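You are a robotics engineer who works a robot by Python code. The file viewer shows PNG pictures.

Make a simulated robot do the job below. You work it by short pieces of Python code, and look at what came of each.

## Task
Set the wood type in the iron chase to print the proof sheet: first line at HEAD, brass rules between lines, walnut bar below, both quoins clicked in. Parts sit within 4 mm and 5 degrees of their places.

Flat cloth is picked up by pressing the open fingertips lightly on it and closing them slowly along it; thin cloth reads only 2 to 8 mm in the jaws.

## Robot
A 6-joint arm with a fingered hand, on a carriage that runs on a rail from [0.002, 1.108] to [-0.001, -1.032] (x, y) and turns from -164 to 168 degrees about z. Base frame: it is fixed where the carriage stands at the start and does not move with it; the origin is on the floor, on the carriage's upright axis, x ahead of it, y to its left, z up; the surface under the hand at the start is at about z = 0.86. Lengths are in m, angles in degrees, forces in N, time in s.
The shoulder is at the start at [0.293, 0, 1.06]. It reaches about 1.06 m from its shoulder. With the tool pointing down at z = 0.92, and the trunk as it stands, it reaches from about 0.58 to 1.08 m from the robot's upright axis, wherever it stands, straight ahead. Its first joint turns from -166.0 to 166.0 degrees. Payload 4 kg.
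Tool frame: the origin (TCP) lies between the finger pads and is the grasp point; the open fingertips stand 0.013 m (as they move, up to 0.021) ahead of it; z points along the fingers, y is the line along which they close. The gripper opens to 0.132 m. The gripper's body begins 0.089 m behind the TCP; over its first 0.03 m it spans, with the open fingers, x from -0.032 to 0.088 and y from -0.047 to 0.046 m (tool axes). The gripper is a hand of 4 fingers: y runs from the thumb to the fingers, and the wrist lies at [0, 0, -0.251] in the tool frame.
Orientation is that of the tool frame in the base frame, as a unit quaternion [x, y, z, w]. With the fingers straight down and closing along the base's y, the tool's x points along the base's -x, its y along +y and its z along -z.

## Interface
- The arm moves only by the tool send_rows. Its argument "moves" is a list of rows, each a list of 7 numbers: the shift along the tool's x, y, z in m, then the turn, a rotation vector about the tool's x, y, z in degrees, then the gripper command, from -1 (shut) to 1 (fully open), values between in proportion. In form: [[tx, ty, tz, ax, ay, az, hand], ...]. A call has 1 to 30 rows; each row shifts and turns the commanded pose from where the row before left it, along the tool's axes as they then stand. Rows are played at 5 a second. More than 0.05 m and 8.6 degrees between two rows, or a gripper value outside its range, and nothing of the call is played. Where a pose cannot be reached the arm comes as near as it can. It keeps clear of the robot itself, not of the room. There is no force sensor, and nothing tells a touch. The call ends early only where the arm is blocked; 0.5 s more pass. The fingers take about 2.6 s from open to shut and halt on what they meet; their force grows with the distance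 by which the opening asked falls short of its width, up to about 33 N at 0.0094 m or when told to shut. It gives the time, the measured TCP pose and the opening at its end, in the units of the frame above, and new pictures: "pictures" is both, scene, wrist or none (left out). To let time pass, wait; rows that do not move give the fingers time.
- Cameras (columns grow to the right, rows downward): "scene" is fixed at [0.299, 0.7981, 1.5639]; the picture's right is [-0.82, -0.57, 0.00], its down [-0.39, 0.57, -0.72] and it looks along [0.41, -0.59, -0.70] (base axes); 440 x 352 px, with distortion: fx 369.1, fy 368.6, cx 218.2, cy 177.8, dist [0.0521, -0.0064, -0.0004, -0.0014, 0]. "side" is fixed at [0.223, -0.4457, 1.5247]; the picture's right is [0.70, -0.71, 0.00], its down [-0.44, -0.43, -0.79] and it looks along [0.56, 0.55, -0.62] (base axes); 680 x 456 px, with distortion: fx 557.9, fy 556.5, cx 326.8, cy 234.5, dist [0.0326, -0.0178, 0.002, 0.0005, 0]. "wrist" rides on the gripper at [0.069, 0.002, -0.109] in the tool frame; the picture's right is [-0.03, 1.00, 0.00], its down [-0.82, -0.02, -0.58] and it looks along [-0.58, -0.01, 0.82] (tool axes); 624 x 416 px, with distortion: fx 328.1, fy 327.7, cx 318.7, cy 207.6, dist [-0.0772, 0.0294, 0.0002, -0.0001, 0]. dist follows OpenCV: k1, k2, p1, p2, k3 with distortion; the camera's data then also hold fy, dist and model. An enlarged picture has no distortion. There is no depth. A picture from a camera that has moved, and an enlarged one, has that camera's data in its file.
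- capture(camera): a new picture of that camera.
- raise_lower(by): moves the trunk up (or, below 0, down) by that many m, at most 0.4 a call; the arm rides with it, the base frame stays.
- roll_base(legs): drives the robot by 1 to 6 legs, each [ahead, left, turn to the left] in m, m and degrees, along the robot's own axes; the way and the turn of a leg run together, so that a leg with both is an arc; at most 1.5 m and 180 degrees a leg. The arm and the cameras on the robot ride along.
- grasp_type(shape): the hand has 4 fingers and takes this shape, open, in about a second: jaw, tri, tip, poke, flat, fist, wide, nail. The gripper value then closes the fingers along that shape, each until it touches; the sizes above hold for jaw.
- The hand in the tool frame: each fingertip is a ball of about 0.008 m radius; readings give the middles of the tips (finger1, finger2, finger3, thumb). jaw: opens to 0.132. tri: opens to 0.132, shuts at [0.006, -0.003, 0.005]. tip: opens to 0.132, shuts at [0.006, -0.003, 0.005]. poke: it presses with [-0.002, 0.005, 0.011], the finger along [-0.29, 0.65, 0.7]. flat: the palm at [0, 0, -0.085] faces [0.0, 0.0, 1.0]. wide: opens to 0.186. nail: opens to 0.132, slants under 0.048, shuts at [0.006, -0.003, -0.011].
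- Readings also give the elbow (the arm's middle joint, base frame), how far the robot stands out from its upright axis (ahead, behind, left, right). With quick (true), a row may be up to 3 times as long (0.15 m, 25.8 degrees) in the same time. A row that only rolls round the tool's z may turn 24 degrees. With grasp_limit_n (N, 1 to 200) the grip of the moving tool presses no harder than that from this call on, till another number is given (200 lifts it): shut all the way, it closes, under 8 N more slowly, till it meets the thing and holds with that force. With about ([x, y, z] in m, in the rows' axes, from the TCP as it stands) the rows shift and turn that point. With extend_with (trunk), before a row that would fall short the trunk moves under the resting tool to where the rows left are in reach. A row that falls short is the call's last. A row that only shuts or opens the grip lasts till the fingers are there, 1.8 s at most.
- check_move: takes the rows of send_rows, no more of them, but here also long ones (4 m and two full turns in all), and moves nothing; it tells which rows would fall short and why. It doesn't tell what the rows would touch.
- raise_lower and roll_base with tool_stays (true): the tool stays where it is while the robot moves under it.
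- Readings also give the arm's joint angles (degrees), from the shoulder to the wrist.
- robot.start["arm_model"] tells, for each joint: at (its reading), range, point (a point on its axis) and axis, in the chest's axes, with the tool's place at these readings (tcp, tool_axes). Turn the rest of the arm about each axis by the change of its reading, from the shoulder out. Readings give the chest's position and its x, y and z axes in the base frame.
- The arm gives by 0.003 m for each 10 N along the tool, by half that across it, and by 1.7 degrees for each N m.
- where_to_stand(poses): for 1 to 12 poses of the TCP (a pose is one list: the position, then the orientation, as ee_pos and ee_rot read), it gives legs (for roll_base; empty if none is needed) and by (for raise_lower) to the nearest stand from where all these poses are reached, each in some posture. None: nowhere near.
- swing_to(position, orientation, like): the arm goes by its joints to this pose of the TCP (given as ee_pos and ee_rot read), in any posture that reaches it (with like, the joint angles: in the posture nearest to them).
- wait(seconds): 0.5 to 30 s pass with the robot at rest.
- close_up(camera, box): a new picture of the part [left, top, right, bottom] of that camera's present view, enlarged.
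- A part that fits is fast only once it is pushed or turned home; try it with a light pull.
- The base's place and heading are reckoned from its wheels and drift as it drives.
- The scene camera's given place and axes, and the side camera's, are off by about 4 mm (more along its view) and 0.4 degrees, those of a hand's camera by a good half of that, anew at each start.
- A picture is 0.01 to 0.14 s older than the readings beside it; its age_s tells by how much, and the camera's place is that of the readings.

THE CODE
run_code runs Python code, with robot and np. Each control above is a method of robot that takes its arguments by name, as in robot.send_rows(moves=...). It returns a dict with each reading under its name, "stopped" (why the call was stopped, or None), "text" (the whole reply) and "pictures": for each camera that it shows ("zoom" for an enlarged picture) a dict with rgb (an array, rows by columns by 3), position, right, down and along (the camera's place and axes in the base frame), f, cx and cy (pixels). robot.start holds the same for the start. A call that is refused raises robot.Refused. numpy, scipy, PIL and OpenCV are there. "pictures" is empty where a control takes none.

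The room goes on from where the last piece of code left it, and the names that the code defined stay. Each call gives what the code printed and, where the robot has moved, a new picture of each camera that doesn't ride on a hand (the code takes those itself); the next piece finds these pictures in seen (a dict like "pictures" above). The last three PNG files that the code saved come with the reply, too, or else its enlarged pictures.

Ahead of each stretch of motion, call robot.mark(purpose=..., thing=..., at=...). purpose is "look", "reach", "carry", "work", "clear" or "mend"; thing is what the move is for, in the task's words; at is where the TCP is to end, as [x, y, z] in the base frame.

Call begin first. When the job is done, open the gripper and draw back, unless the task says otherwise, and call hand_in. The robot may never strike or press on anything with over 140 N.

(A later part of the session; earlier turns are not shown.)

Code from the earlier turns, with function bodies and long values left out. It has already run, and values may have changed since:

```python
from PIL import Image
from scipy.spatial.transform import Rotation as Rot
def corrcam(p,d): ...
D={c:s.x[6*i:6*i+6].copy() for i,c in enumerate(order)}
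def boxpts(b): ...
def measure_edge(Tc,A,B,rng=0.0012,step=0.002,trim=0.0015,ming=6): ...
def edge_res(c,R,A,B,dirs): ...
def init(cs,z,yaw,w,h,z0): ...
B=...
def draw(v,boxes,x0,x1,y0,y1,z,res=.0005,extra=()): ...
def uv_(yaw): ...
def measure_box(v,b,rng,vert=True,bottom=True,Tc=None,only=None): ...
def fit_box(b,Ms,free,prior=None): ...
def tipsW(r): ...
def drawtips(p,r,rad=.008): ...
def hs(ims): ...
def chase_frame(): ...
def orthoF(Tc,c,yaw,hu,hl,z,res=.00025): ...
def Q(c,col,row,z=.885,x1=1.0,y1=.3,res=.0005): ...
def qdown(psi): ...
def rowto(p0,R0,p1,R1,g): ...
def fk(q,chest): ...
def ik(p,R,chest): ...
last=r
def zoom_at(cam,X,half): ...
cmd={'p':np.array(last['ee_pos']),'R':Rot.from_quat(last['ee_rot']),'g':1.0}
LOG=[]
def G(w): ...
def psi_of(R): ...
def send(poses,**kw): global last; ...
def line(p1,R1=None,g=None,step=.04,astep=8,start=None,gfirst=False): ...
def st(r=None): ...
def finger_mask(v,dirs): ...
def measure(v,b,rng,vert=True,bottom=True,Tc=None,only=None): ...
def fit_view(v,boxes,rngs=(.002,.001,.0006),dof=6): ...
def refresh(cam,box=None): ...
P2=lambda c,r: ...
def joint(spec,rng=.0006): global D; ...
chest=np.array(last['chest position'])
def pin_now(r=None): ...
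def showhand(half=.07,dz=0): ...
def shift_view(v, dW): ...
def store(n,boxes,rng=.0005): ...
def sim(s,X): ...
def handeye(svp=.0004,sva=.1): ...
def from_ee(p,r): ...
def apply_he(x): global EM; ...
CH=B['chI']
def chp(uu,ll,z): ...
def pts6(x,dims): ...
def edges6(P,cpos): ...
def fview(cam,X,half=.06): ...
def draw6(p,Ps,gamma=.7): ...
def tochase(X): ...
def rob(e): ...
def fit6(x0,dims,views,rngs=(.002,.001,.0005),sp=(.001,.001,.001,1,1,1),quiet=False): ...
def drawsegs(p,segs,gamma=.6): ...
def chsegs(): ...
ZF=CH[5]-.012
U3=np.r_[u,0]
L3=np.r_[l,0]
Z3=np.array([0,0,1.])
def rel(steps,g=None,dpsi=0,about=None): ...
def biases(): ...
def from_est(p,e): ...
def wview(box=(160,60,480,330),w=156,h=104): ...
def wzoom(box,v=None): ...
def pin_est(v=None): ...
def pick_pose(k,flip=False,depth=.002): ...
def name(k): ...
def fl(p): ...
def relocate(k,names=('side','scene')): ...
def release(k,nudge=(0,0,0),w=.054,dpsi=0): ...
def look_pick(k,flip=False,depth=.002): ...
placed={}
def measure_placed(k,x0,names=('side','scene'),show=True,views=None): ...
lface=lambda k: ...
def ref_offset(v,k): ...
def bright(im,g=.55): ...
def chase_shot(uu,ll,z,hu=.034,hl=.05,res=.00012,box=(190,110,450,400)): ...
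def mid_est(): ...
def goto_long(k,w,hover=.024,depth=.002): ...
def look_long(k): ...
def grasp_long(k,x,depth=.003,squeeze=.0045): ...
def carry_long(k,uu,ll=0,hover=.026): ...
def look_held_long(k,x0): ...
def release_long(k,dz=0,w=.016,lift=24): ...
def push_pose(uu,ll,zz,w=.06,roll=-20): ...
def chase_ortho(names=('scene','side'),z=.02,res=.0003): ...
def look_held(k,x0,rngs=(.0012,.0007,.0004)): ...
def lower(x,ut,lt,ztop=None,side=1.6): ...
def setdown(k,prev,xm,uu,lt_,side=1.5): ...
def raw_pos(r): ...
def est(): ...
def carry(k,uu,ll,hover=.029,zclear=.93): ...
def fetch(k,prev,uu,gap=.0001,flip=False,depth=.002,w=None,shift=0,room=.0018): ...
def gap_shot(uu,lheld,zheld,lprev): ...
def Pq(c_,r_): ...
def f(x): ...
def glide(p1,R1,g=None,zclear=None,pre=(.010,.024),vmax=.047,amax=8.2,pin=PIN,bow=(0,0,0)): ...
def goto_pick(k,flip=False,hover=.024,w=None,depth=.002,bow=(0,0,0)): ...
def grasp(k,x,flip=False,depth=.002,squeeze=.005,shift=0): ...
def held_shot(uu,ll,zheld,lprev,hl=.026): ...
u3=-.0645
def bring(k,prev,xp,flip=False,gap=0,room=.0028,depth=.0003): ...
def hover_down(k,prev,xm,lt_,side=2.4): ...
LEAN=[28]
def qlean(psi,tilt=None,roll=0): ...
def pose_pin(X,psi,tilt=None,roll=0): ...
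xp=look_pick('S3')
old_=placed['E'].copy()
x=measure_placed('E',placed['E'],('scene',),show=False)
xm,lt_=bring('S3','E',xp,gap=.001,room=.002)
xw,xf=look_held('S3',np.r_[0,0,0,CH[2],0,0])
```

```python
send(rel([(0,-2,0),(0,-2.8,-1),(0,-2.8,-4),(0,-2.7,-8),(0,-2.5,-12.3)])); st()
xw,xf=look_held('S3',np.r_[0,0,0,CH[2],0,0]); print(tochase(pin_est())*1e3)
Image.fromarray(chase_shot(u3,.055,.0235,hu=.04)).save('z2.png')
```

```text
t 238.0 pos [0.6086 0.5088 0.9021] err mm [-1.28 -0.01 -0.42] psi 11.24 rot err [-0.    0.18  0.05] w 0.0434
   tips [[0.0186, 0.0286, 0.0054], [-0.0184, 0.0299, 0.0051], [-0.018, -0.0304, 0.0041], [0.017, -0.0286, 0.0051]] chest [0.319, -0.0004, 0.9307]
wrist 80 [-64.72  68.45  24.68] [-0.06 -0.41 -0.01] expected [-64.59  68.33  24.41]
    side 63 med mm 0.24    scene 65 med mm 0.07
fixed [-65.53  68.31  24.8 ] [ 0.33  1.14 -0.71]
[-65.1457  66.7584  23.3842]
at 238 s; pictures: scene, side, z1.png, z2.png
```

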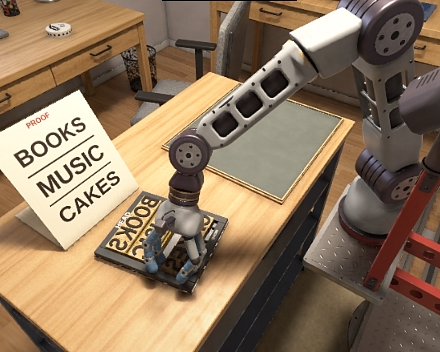

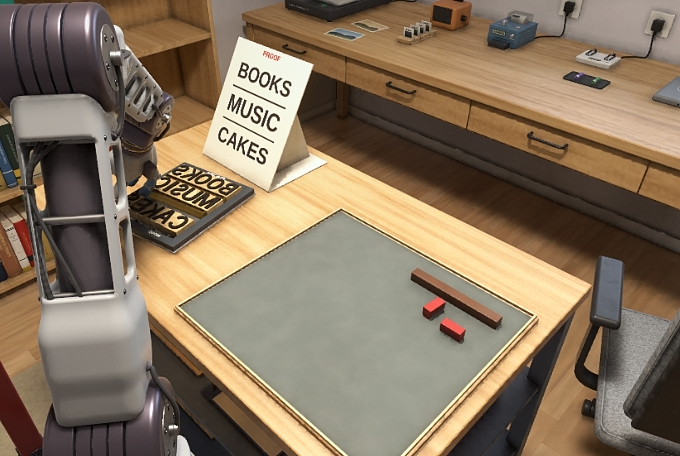

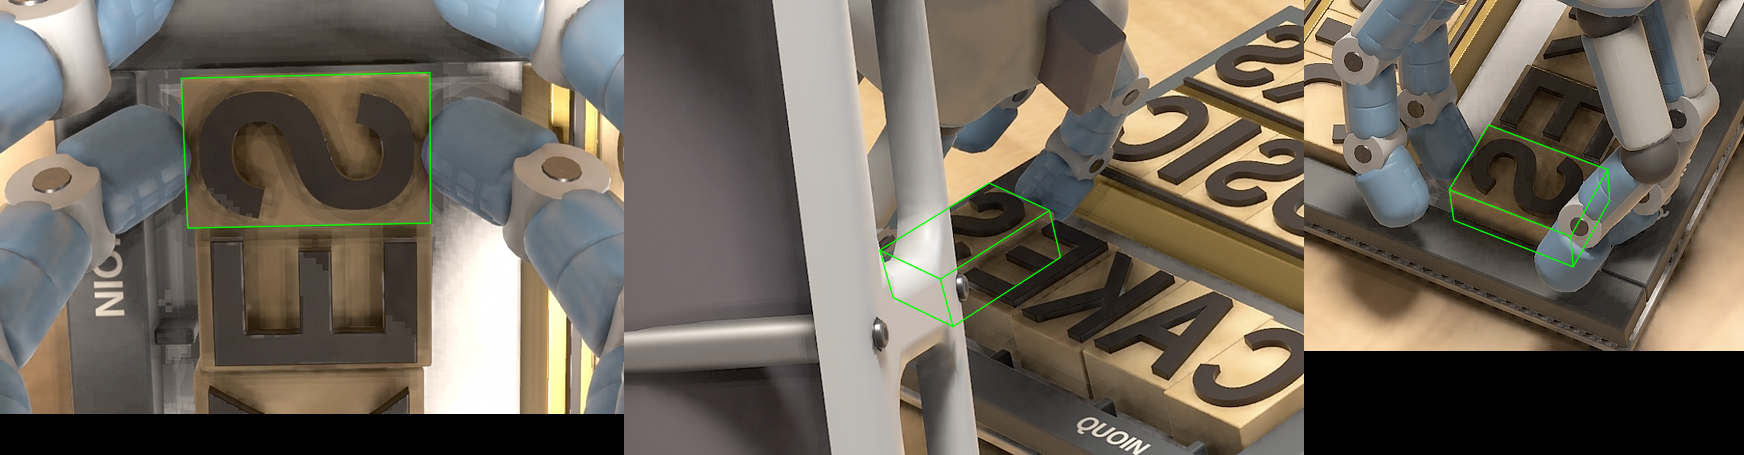

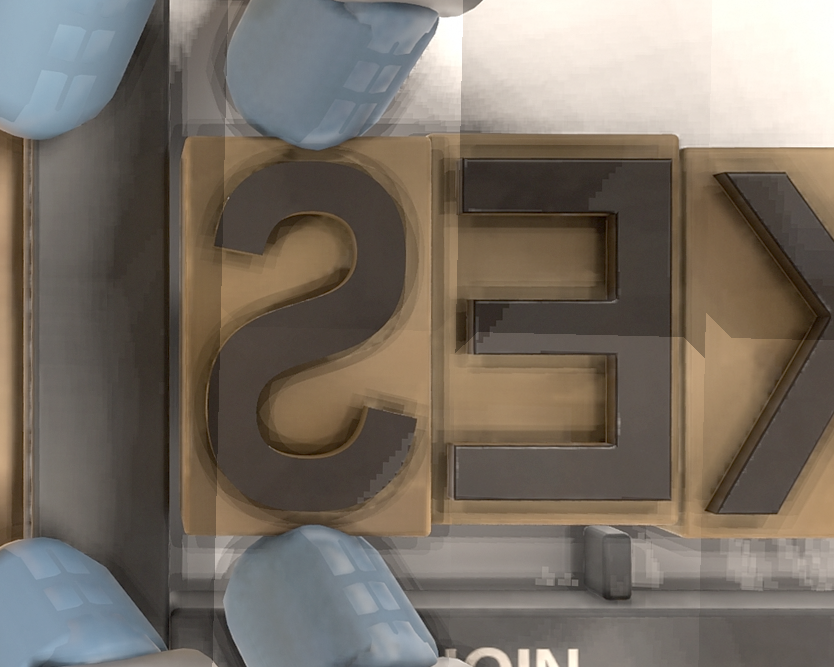

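```python
placed['S3']=np.r_[chp(-.065,.0683,ZF+.0201),CH[2],0,0]
release('S3')
kw=dict(w=.054,roll=-13); g=G(.054)
robot.mark(purpose='reach',thing='third line of type',at=fl(push_pose(-101,52,24,**kw)[0]))
p,R=push_pose(-102,52,29,**kw)
P_=glide(p,R,g,zclear=ZF+.042,pre=(),pin=np.array([0,-.035,.005]))
send(P_); st()
def foot_tips():
    T=np.array([tochase(t)*1e3 for t in tipsW(est())]); return T[2:].mean(0),T
ft_,T=foot_tips(); print(T)
Image.fromarray(chase_ortho()).save('z1.png')
```

```text
t 241.0 pos [0.6091 0.4845 0.9293] err mm [-2.44  4.17 20.78] psi 10.93 rot err [2.41 5.37 0.54] w 0.0543
   tips [[0.0175, 0.0351, 0.0046], [-0.0181, 0.0341, 0.0052], [-0.0175, -0.0347, 0.0056], [0.0184, -0.0351, 0.0052]] chest [0.319, -0.0004, 0.9307]
[[ -34.0128   73.2727   62.3812]
 [ -34.707    37.7212   60.3008]
 [-101.9009   38.5566   45.5277]
 [-102.5351   74.4197   47.1303]]
at 241 s; pictures: scene, side, z1.png
```

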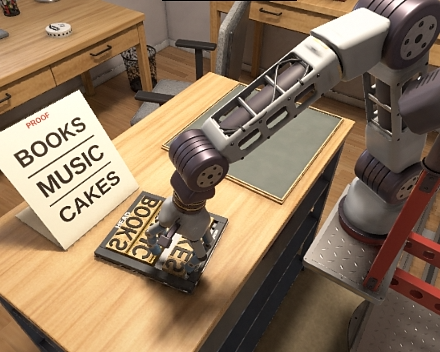

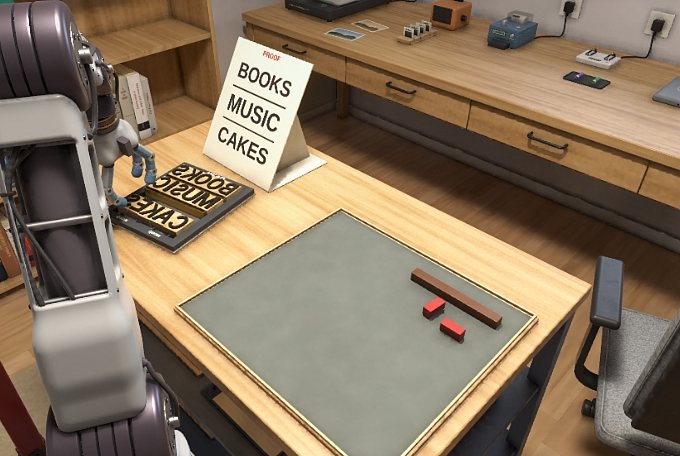

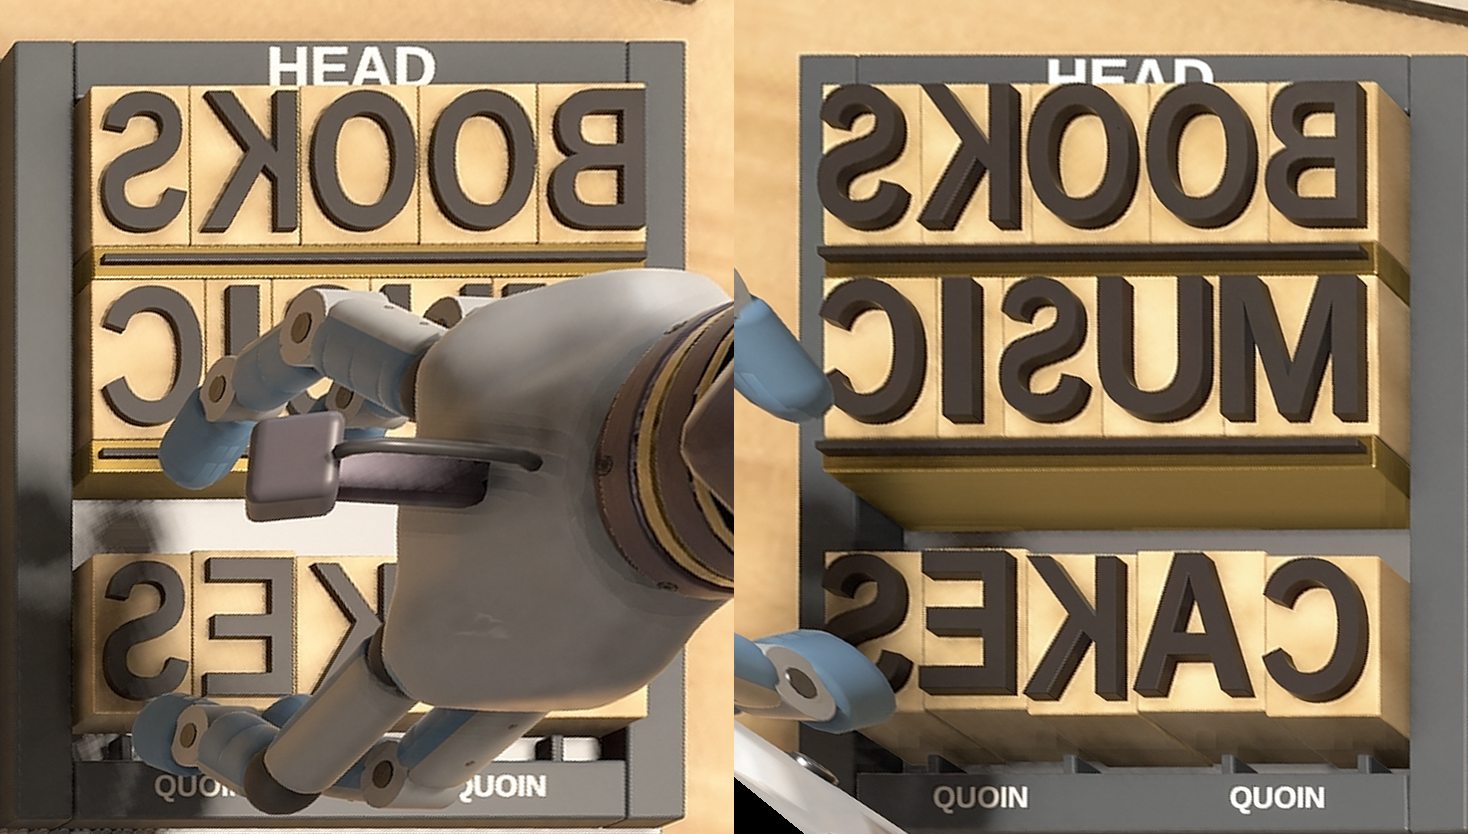

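```python
print(last['text']); print(len(P_)); 
for a,b_,g_ in P_: print(np.round(a,4),np.round(ik(a,b_,chest)[0],1))
```

```text
time_s: 241.0
ee_pos: [0.6091, 0.4845, 0.9293]
ee_rot: [0.63, 0.77, 0.101, 0.024]
grip_width: 0.0543
shape: tip
fingertips: [[0.0175, 0.0351, 0.0046], [-0.0181, 0.0341, 0.0052], [-0.0175, -0.0347, 0.0056], [0.0184, -0.0351, 0.0052]]
joint angles: [-61.2, 18.0, 0.0, 100.8, -6.3, 50.6, 53.4]
elbow: [0.4032, 0.1475, 1.3237]
out of reach, approached as far as the arm can: row 5 (row 5: the arm would meet the robot's body; short by 0.003 m and 3.0 degrees)
joints allow a turn about the tool's z of: [120.0, -220.0]
trunk travel left (down, up): [-0.245, 0.383]
robot x, y, heading: [-0.0019, -0.0025, 0.2]
stands out: [0.674, 0.3, 1.338, 1.262]
chest position: [0.319, -0.0004, 0.9307]
chest axes: [[1.0, 0.0, 0.0], [0.0, 1.0, 0.0], [0.0, 0.0, 1.0]]
6
[0.6101 0.5067 0.9271] [-52.3  17.5   0.  105.3  28.1  42.3  22.5]
[0.6106 0.5007 0.9289] [-54.7  17.1   0.  103.9  17.5  43.4  32.2]
[0.611  0.4941 0.9308] [-57.4  17.2   0.  102.4   6.6  45.9  42.1]
[0.6113 0.4877 0.9327] [-60.1  17.7  -0.  100.8  -3.   49.5  50.5]
[0.6115 0.4822 0.9298] [-62.5  18.7   0.   99.8 -10.5  52.8  56.9]
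[0.6115 0.4803 0.9085] [-63.3  20.3  -0.  101.1 -13.4  51.4  59.7]
at 241 s; pictures: none, as the robot has not moved
```

```python
LOG.pop()
print(robot.check_move(moves=[[0,0,0,0,0,0,G(.054)]])['text']); print(tipsW(last))
print(raw_pos(last), np.array(last['ee_pos']))
Rfk=Rot.from_matrix(fk(last['joint angles'],np.array(last['chest position']))[1]); Rr=Rot.from_quat(last['ee_rot']); print(np.degrees((Rfk.inv()*Rr).as_rotvec()))
cmd['p']=raw_pos(last); cmd['R']=Rot.concatenate([Rfk,Rr]).mean()
LOG_old=LOG; LOG=[({'p':cmd['p'].copy(),'R':cmd['R']},{'ee_pos':cmd['p']+[-.0005,0,-.0005],'ee_rot':cmd['R'].as_quat()})]*2
def rows_of(P_,start=None):
    rows=[];pp,RR=start or (cmd['p'],cmd['R'])
    for a,b_,g in P_: rows.append([float(v) for v in rowto(pp,RR,a,b_,g)]); pp,RR=a,b_
    return rows
kw=dict(w=.11,roll=-7); g=G(.11)
P_=[(*push_pose(*a,**kw),g) for a in ((-103,52,45),(-102,52,24),(-71,52,21),(-103,52,27),(-103,-13,27),(-103,-49,24))]
print(robot.check_move(moves=rows_of(P_))['text']); print([np.round(ik(a,b_,chest)[0][0],1) for a,b_,_ in P_])
```

```text
every row is in reach
fingertips at the last pose, as now bent (base frame): [[0.641, 0.509, 0.933], [0.648, 0.474, 0.93], [0.581, 0.461, 0.917], [0.573, 0.496, 0.921]]
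[[0.6401 0.5087 0.9329]
 [0.6466 0.4739 0.9289]
 [0.5801 0.4617 0.9158]
 [0.5723 0.4965 0.9194]]
[0.6094 0.4845 0.9294] [0.6091 0.4845 0.9293]
[-0.0424  0.1693 -0.0578]
every row is in reach
fingertips at the last pose, as now bent (base frame): [[0.69, 0.411, 0.902], [0.697, 0.376, 0.902], [0.629, 0.362, 0.894], [0.622, 0.397, 0.894]]
[np.float64(-58.9), np.float64(-58.8), np.float64(-56.6), np.float64(-58.9), np.float64(-54.0), np.float64(-50.9)]
at 241 s; pictures: scene, side
```

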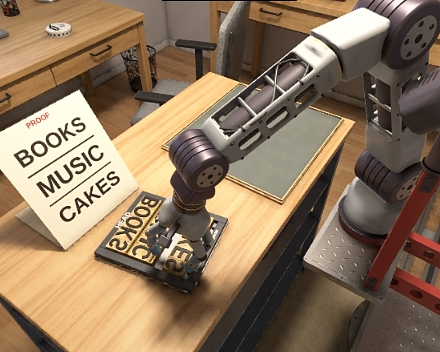

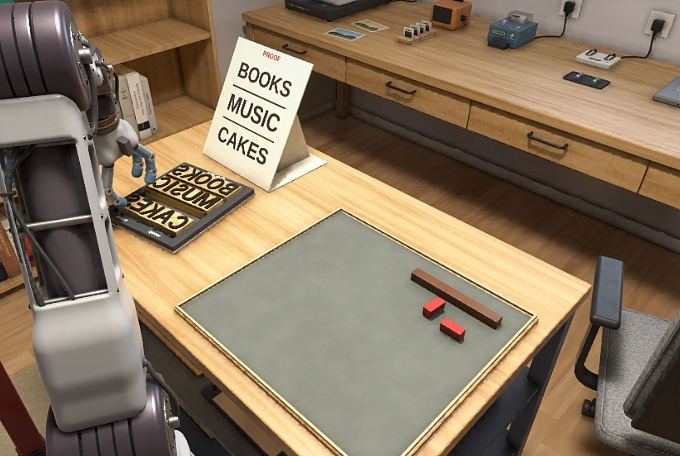

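```python
_send=send
def send(poses,**k_):
    r=_send(poses,**k_)
    if 'out of reach' in r['text'] or r['stopped']:
        LOG.pop(); print(r['text']); raise RuntimeError('fell short')
    return r
robot.mark(purpose='reach',thing='third line of type',at=fl(push_pose(-101,52,24,**kw)[0]))
p,R=push_pose(-103,52,39,**kw)
P_=line(p,R,g,step=.0055,astep=2)[:]
print(len(P_))
P_+=[(*push_pose(-103,52,33,**kw),g),(*push_pose(-102.5,52,28,**kw),g)]
send(P_); st()
ft_,T=foot_tips(); print(T)
Image.fromarray(hs([drawtips(zoom_at(c_,chp(-.085,.04,ZF+.02),.07),est()) for c_ in ('side','scene')])).save('z1.png')
```

```text
6
t 243.0 pos [0.6396 0.4846 0.9079] err mm [ 0.59 -0.73  1.56] psi 11.12 rot err [-0.03  0.27  0.21] w 0.1087
   tips [[0.018, 0.062, 0.0047], [-0.0178, 0.0625, 0.0068], [-0.018, -0.0626, 0.005], [0.0187, -0.0633, 0.0045]] chest [0.319, -0.0004, 0.9307]
[[  22.4088   69.6459   45.2298]
 [  23.1174   33.8492   43.1339]
 [-101.2664   33.8299   29.6446]
 [-101.977    70.5299   30.1299]]
at 243 s; pictures: scene, side, z1.png
```

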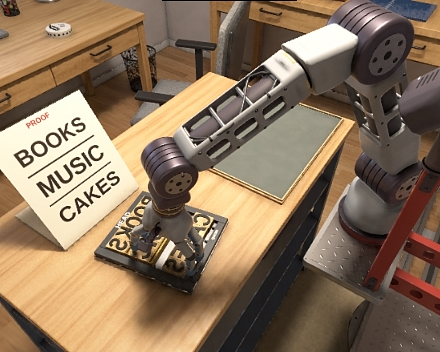

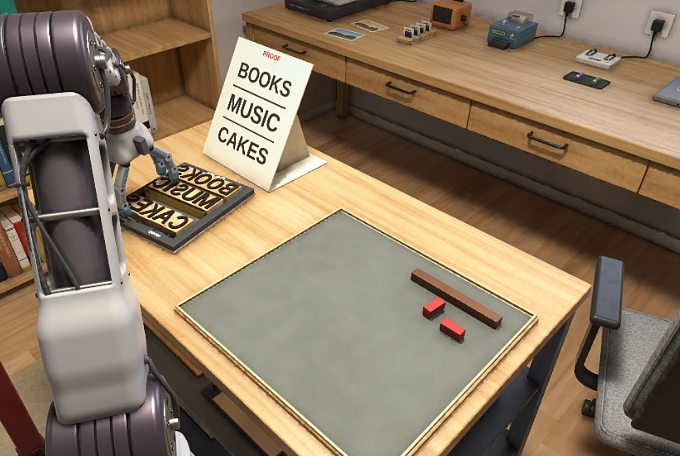

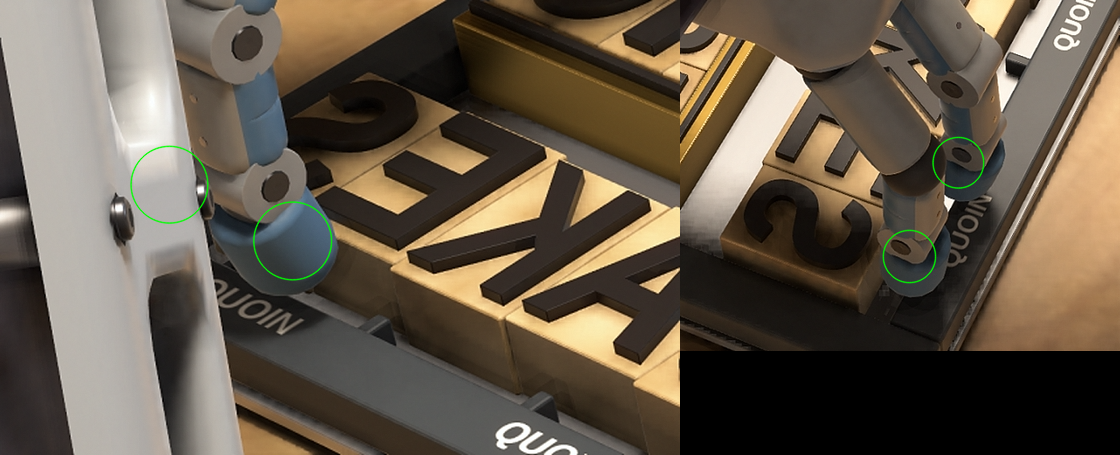

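```python
TIPF=np.array([0,-.063,.005])
def push_path(steps,roll0=-7):
    """steps: (u,l,z,roll) of the rear fingertips, corrected by where they are measured to be now"""
    ft_,_=foot_tips(); a=cmd['p']+cmd['R'].apply(TIPF); out=[]
    for uu,ll,zz,ro in steps:
        R=cmd['R']*Rot.from_euler('x',ro-roll0,degrees=True)
        X=a+(U3*(uu-ft_[0])+L3*(ll-ft_[1])+Z3*(zz-ft_[2]))*1e-3
        out.append((X-R.apply(TIPF),R,cmd['g']))
    return out
def stroke(ll,end=-72.5): return [(-101,ll,24.8,-7.5),(-97,ll,24.6,-8),(-93,ll,24.3,-8.5),(-88,ll,23.5,-9),(-83,ll,22,-9),(-78,ll,21.5,-9),(-74.5,ll,21.5,-9),(end,ll,21.5,-9)]
P_=push_path(stroke(52))
print(robot.check_move(moves=rows_of(P_))['text'])
robot.mark(purpose='work',thing='third line of type',at=fl(P_[-1][0]))
send(P_); st(); print(foot_tips()[1])
Image.fromarray(chase_ortho()).save('z1.png')
```

```text
every row is in reach
fingertips at the last pose, as now bent (base frame): [[0.725, 0.521, 0.906], [0.732, 0.486, 0.905], [0.611, 0.461, 0.886], [0.604, 0.497, 0.886]]
t 244.9 pos [0.668  0.4904 0.9023] err mm [ 0.87 -0.38  2.19] psi 11.24 rot err [ 0.3  -0.14  0.09] w 0.1091
   tips [[0.018, 0.062, 0.0047], [-0.0178, 0.0625, 0.0068], [-0.018, -0.0626, 0.005], [0.0187, -0.0633, 0.0045]] chest [0.319, -0.0004, 0.9307]
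[[ 51.0021  69.0858  40.9927]
 [ 51.7698  33.2831  39.0245]
 [-72.1104  33.2429  21.5033]
 [-72.8275  69.9442  21.859 ]]
at 245 s; pictures: scene, side, z1.png
```

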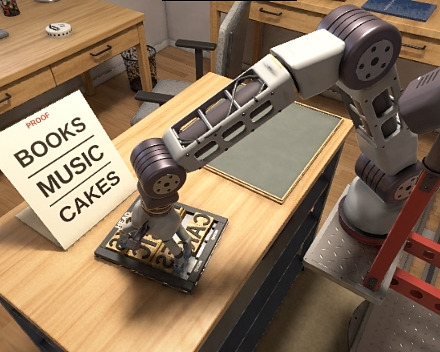

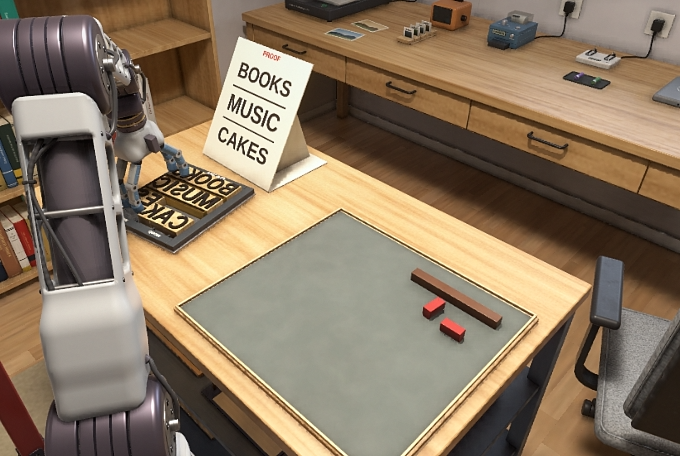

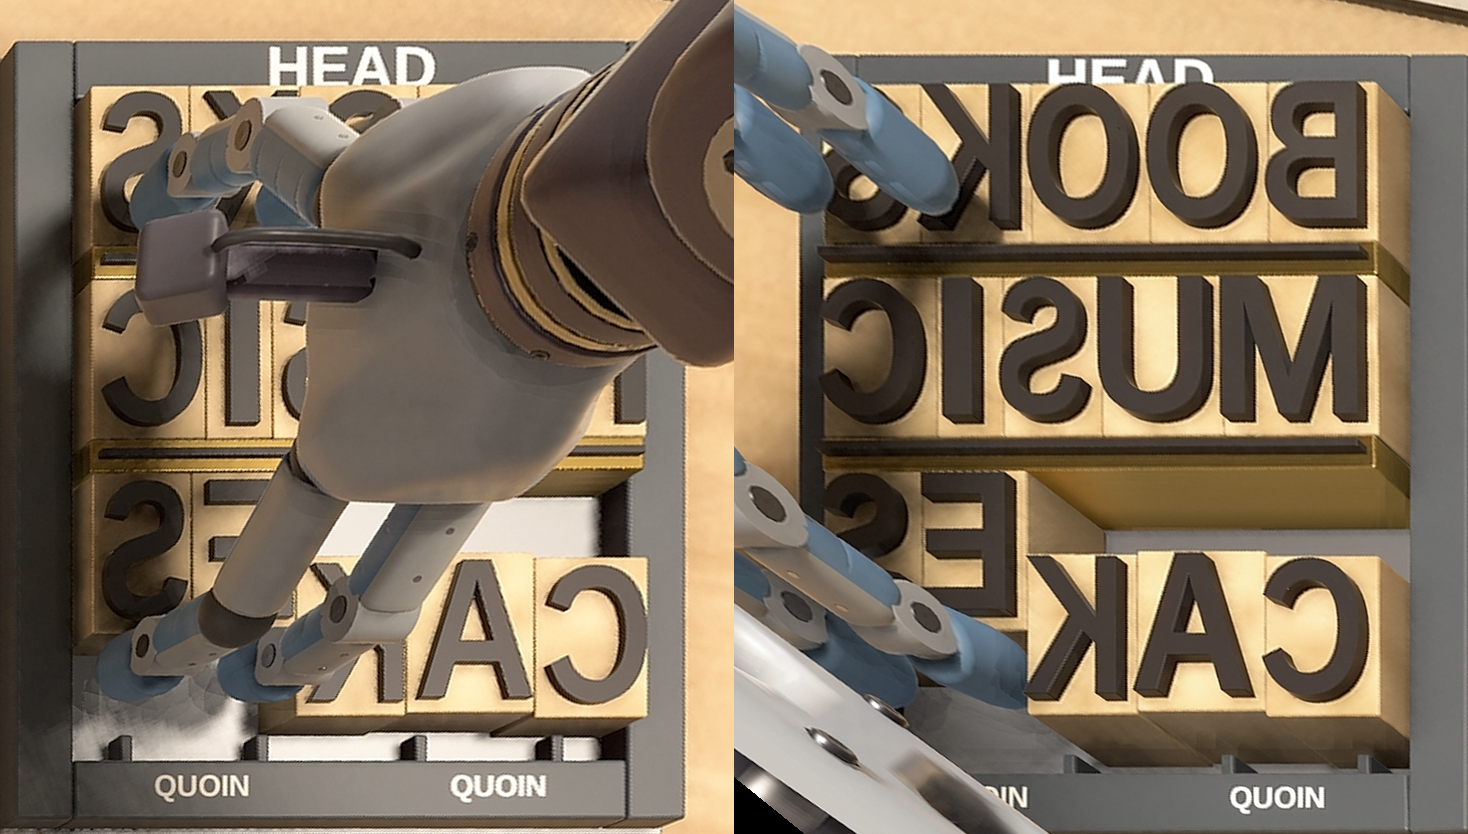

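```python
def stroke(ll,end=-72): return [(-102,ll,24.8,-9),(-97,ll,24.6,-9),(-93,ll,24.3,-9),(-88,ll,23.5,-9),(-83,ll,22,-9),(-78,ll,21.5,-9),(-74.5,ll,21.5,-9),(end,ll,21.5,-9)]
P_=push_path([(-78,52,24,-9),(-92,48,30,-8),(-103,30,30,-8),(-104,5,29,-8.5),(-104,-13,27.5,-9)],roll0=-9)
assert 'every row' in robot.check_move(moves=rows_of(P_))['text']
robot.mark(purpose='reach',thing='third line of type',at=fl(P_[-1][0]))
send(P_); st(); print(foot_tips()[0])
P_=push_path(stroke(-13),roll0=-9)
robot.mark(purpose='work',thing='third line of type',at=fl(P_[-1][0]))
send(P_); st(); print(foot_tips()[0])
Image.fromarray(chase_ortho()).save('z1.png')
```

```text
t 246.3 pos [0.6497 0.4206 0.9076] err mm [ 0.79 -0.65  1.67] psi 11.31 rot err [0.11 0.01 0.02] w 0.1091
   tips [[0.018, 0.062, 0.0047], [-0.0178, 0.0625, 0.0068], [-0.018, -0.0626, 0.005], [0.0187, -0.0633, 0.0045]] chest [0.319, -0.0004, 0.9307]
[-103.6758  -12.9661   27.854 ]
t 248.2 pos [0.6807 0.4271 0.9   ] err mm [ 0.72 -0.35  0.43] psi 11.32 rot err [ 0.2  -0.06  0.01] w 0.1091
   tips [[0.018, 0.062, 0.0047], [-0.0178, 0.0625, 0.0068], [-0.018, -0.0626, 0.005], [0.0187, -0.0633, 0.0045]] chest [0.319, -0.0004, 0.9307]
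[-72.2995 -13.0605  21.038 ]
at 248 s; pictures: scene, side, z1.png
```

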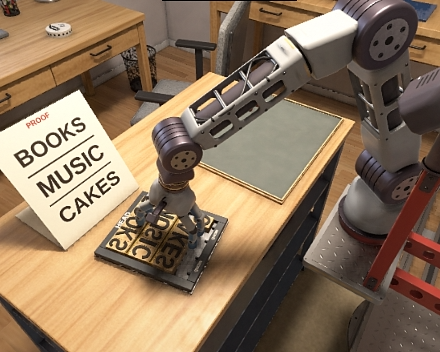

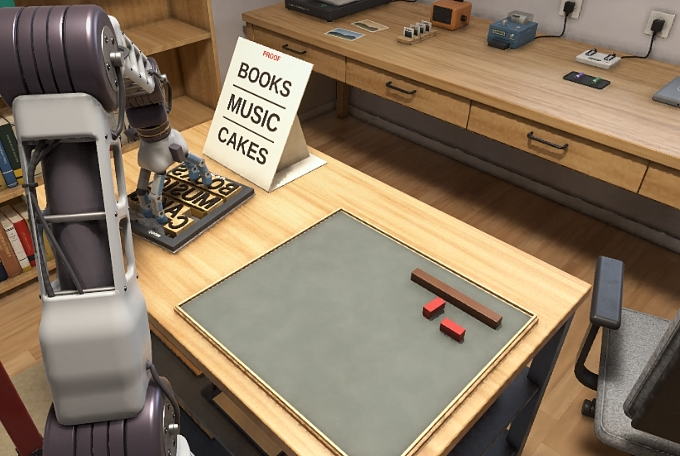

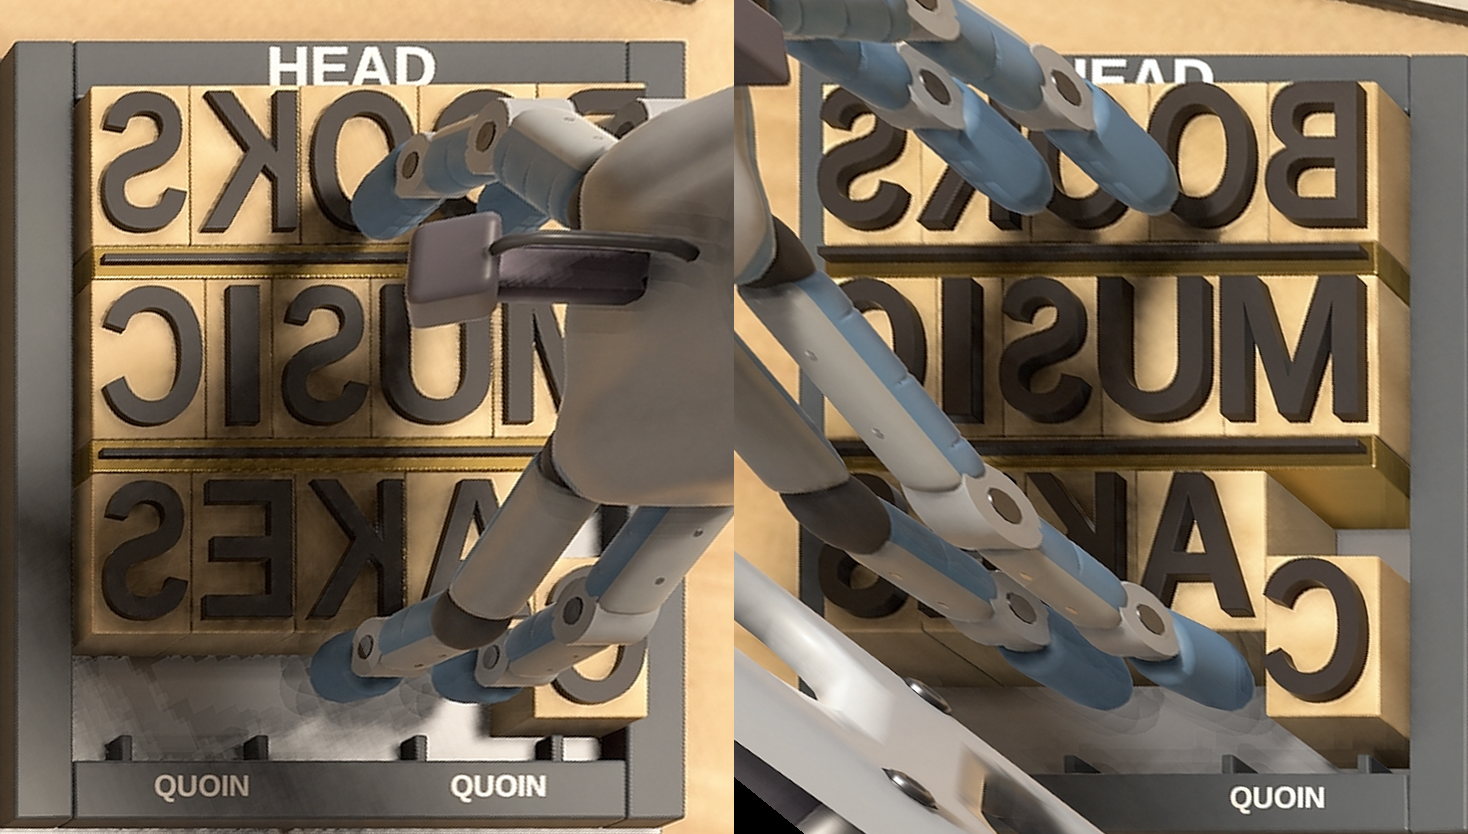

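```python
P_=push_path([(-79,-13,24,-9),(-94,-13,29,-9),(-104,-25,29,-9),(-104.5,-49,27.5,-9)],roll0=-9)
robot.mark(purpose='reach',thing='third line of type',at=fl(P_[-1][0]))
send(P_); print(foot_tips()[0])
P_=push_path(stroke(-49,-71.5),roll0=-9)
robot.mark(purpose='work',thing='third line of type',at=fl(P_[-1][0]))
send(P_); st(); print(foot_tips()[0])
Image.fromarray(chase_ortho()).save('z3.png')
robot.mark(purpose='clear',thing='third line of type',at=fl(cmd['p']-U3*.005+[0,0,.024]))
send(rel([(-3,0,2),(-5,0,12),(-5,0,24)]))
goto_long('bar',.026,depth=.001)
xp,xpf=look_long('bar')
Image.fromarray(chase_ortho()).save('z2.png')
```

```text
[-105.1513  -49.1122   27.5601]
t 251.5 pos [0.6893 0.3929 0.9014] err mm [0.86 0.3  1.42] psi 11.32 rot err [ 0.2  -0.06  0.01] w 0.1092
   tips [[0.018, 0.062, 0.0047], [-0.0178, 0.0625, 0.0068], [-0.0182, -0.0639, 0.0052], [0.0182, -0.0642, 0.0048]] chest [0.319, -0.0004, 0.9307]
[-71.5978 -48.9186  21.0986]
t 255.9 pos [ 0.8478 -0.1245  0.9143] err mm [ 2.   -0.52  2.01] psi 0.32 rot err [ 0.2   0.24 -0.09] w 0.0259
   tips [[0.0187, 0.0212, 0.0054], [-0.0181, 0.0213, 0.0048], [-0.0178, -0.0211, 0.0045], [0.0179, -0.0202, 0.0049]] chest [0.319, -0.0004, 0.9307]
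    wrist 201 med mm 0.13
seen minus model mm [0.08 0.21 0.56] yaw -0.16
    side 264 med mm 0.07    scene 252 med mm 0.13
fixed minus model mm [-0.12 -0.05  0.12] yaw 0.02
at 256 s; pictures: scene, side, z3.png, z1.png, z2.png
```

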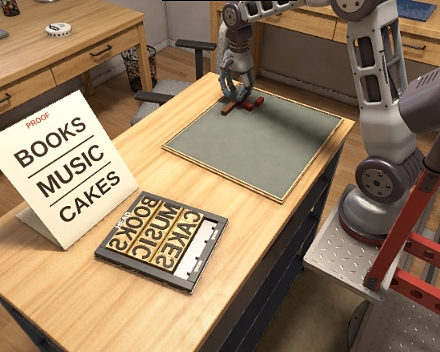

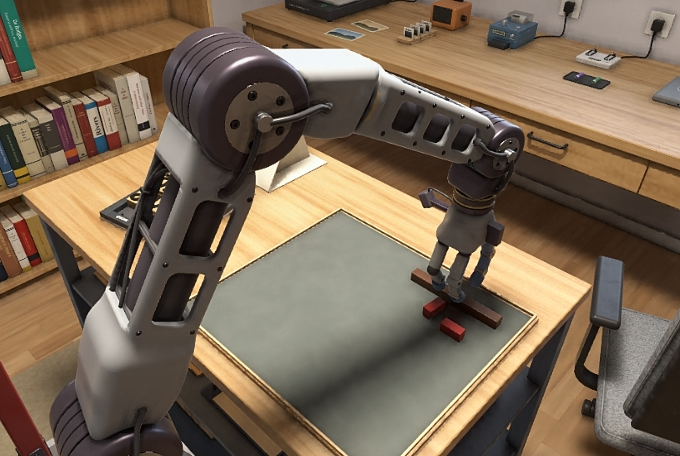

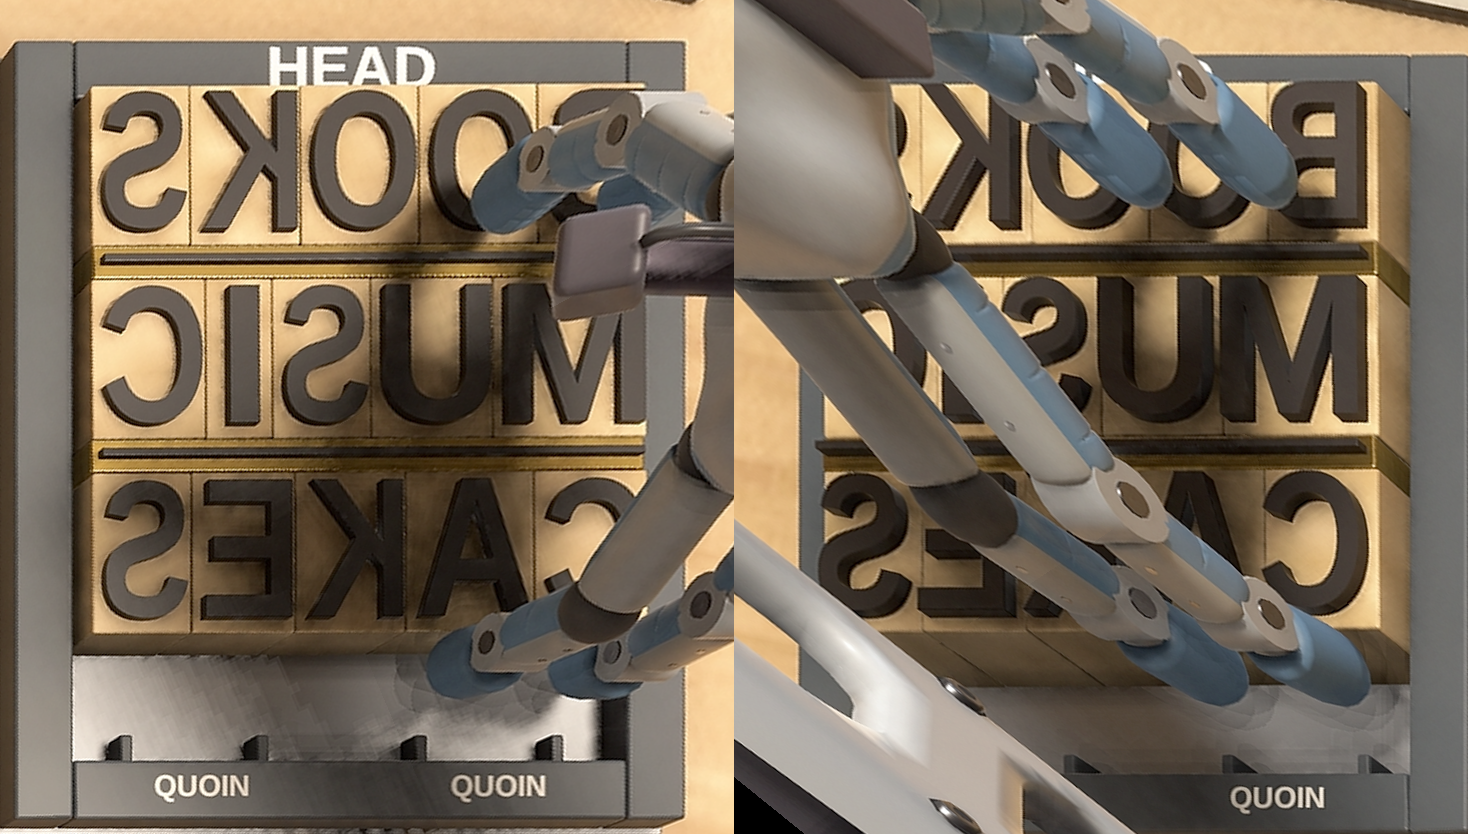

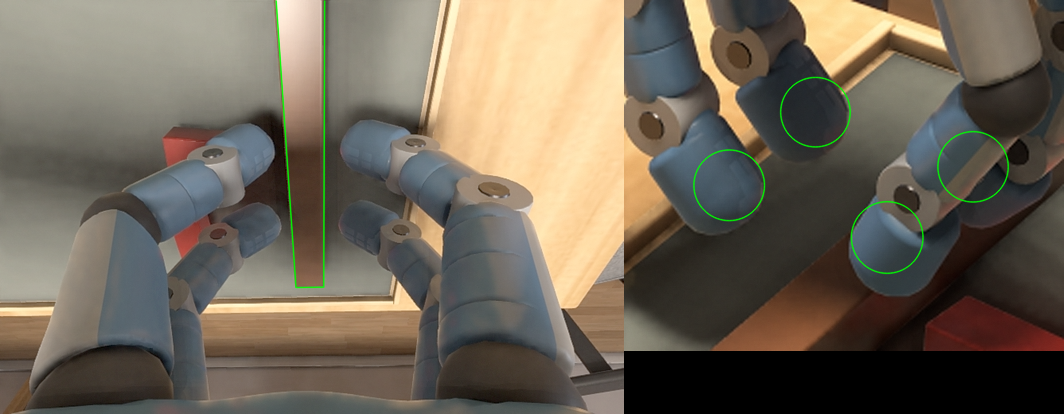

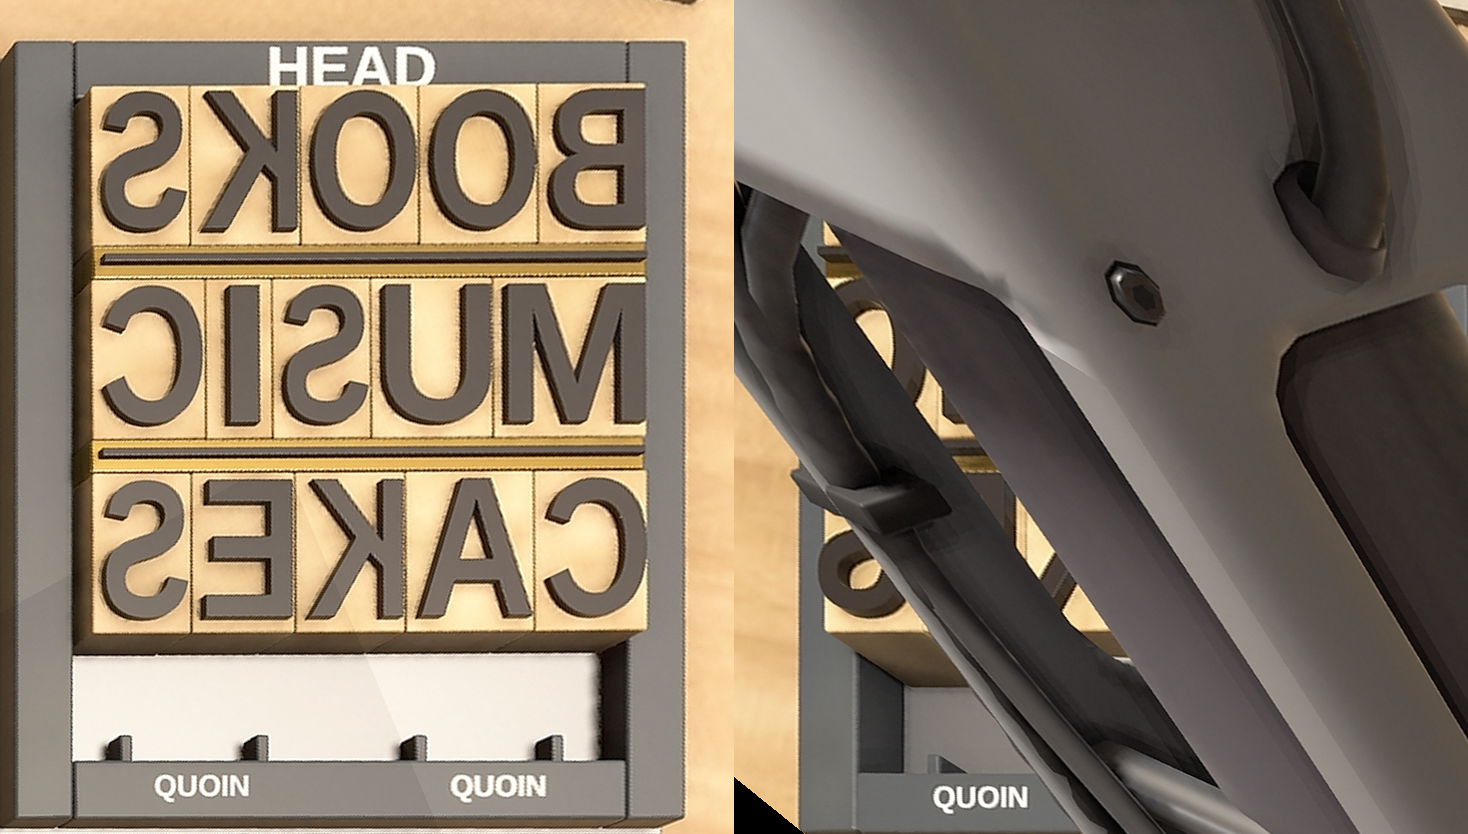

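```python
b=B['bar']; LEAN[0]=15
bp,br=biases()
p,R=pose_pin(np.r_[b[:2],b[5]+.036]-bp,b[2]+90); R=Rot.from_rotvec(-br)*R
robot.mark(purpose='reach',thing='walnut bar',at=fl(p-[0,0,.05]))
P_=line(p,R,astep=8.2); P_=[(a,b_,G(.132)) for a,b_,_ in P_]
print(len(P_),robot.check_move(moves=rows_of(P_))['text'])
send(P_); st()
last=robot.grasp_type(shape='wide'); cmd['g']=1.0; st(); print(last['shape'],tipsW(last))
pw=robot.capture(camera='wrist')['pictures']['wrist']; Image.fromarray(drawtips(corrcam(from_est(pw,est()),D['wrist']),est())).save('z1.png')
Image.fromarray(hs([drawtips(zoom_at(c_,np.array(last['ee_pos'])+[0,0,0],.16),est()) for c_ in ('side','scene')])).save('z2.png')
```

```text
12 every row is in reach
fingertips at the last pose, as now bent (base frame): [[0.812, -0.103, 0.931], [0.847, -0.102, 0.921], [0.847, -0.144, 0.921], [0.812, -0.145, 0.93]]
t 258.8 pos [ 0.8318 -0.124   0.9314] err mm [2.19 0.02 1.7 ] psi 90.44 rot err [-0.11  0.29 -0.24] w 0.1315
   tips [[0.0178, 0.074, 0.0048], [-0.0172, 0.0738, 0.004], [-0.0181, -0.0738, 0.0046], [0.0179, -0.0741, 0.0053]] chest [0.319, -0.0004, 0.9307]
t 259.7 pos [ 0.8318 -0.1237  0.9317] err mm [2.19 0.32 2.  ] psi 90.34 rot err [-0.01 -0.07 -0.12] w 0.1845
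   tips [[0.018, 0.1017, -0.0129], [-0.0183, 0.0999, -0.0109], [-0.0177, -0.1009, -0.0119], [0.0176, -0.1017, -0.014]] chest [0.319, -0.0004, 0.9307]
wide [[ 0.8171 -0.0221  0.9489]
 [ 0.8517 -0.0237  0.9376]
 [ 0.8526 -0.2245  0.9386]
 [ 0.819  -0.2255  0.9497]]
at 260 s; pictures: scene, side, z1.png, z2.png
```

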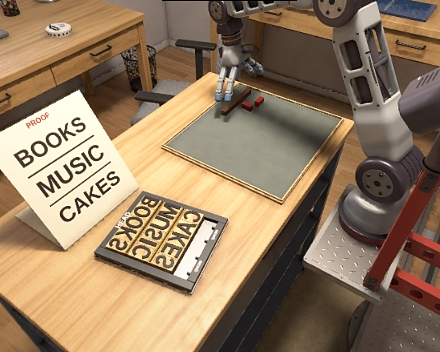

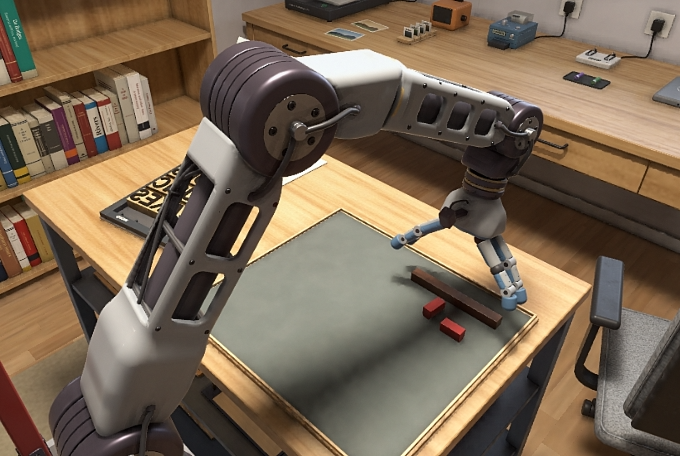

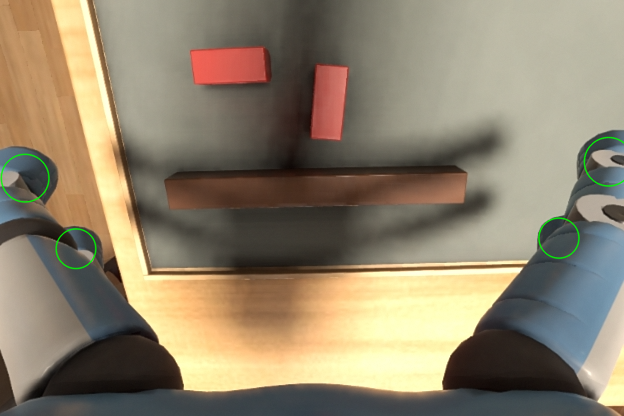

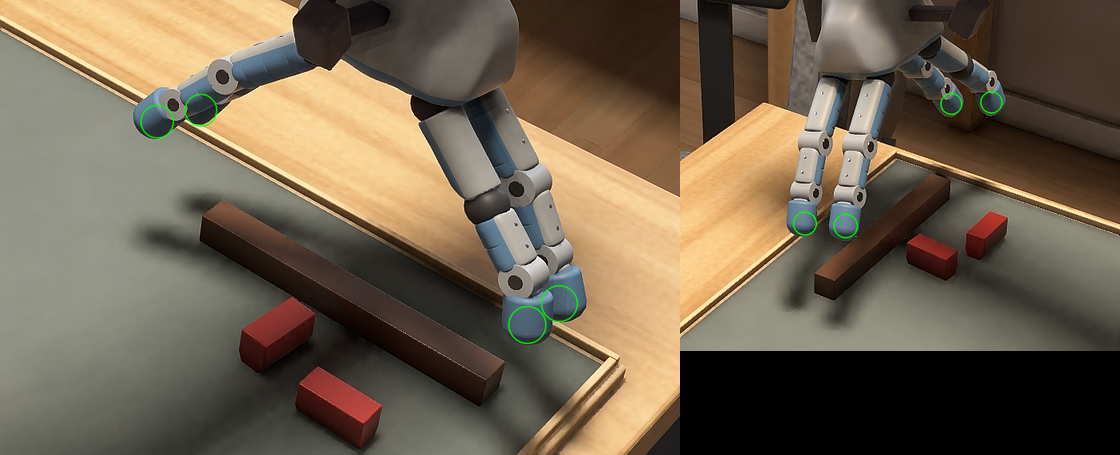

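```python
def GW(w): return float(np.clip(2*w/.186-1,-1,1))
PINW=np.array([-.018,0,-.005])
def pinw(): 
    e=est(); return e['ee_pos']+Rot.from_quat(e['ee_rot']).apply(PINW)
b=B['bar']; dims=(b[3],b[4],b[5]-b[6])
v=wview((140,130,500,240))
xb=fit6(np.r_[b[:2],b[5],b[2],0,0],dims,[v],rngs=(.0018,.001,.0005),sp=(.002,.002,.0005,1,.1,.1)); print((xb[:3]-np.r_[b[:2],b[5]])*1e3,xb[3]-b[2])
X=np.r_[xb[:2],b[5]+.014]; d=X-pinw(); print(d*1e3)
dpsi=xb[3]+90-psi_of(Rot.from_quat(est()['ee_rot']))
dd=np.array([d@U3,d@L3,d[2]])*1e3; g=GW(.175)
robot.mark(purpose='reach',thing='walnut bar',at=fl(cmd['p']+d-Z3*.014))
send(rel([(dd[0]*.6,dd[1]*.6,dd[2]*.4,g),(dd[0],dd[1],dd[2]*.8,g),(*dd,g)],dpsi=dpsi)); st(); print(tipsW(est()))
Image.fromarray(hs([drawtips(zoom_at('side',tipsW(est())[i],.05),est()) for i in (1,2)])).save('z2.png')
pw=robot.capture(camera='wrist')['pictures']['wrist']; Image.fromarray(drawtips(corrcam(from_est(pw,est()),D['wrist']),est())).save('z1.png')
```

```text
wrist 360 med mm 0.15
[-0.3852 -0.4904 -0.0936] -0.06830790320004015
[ -3.9919  -1.0584 -32.0479]
t 260.8 pos [ 0.8267 -0.1233  0.9002] err mm [1.08 1.74 2.54] psi 90.34 rot err [ 0.02 -0.07 -0.23] w 0.1743
   tips [[0.0172, 0.0961, -0.0091], [-0.018, 0.0947, -0.0092], [-0.0178, -0.0952, -0.0088], [0.018, -0.0945, -0.0093]] chest [0.319, -0.0004, 0.9307]
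[[ 0.812  -0.0283  0.9129]
 [ 0.8461 -0.0296  0.9039]
 [ 0.8464 -0.2195  0.9035]
 [ 0.8119 -0.2189  0.9132]]
at 261 s; pictures: scene, side, z2.png, z1.png
```

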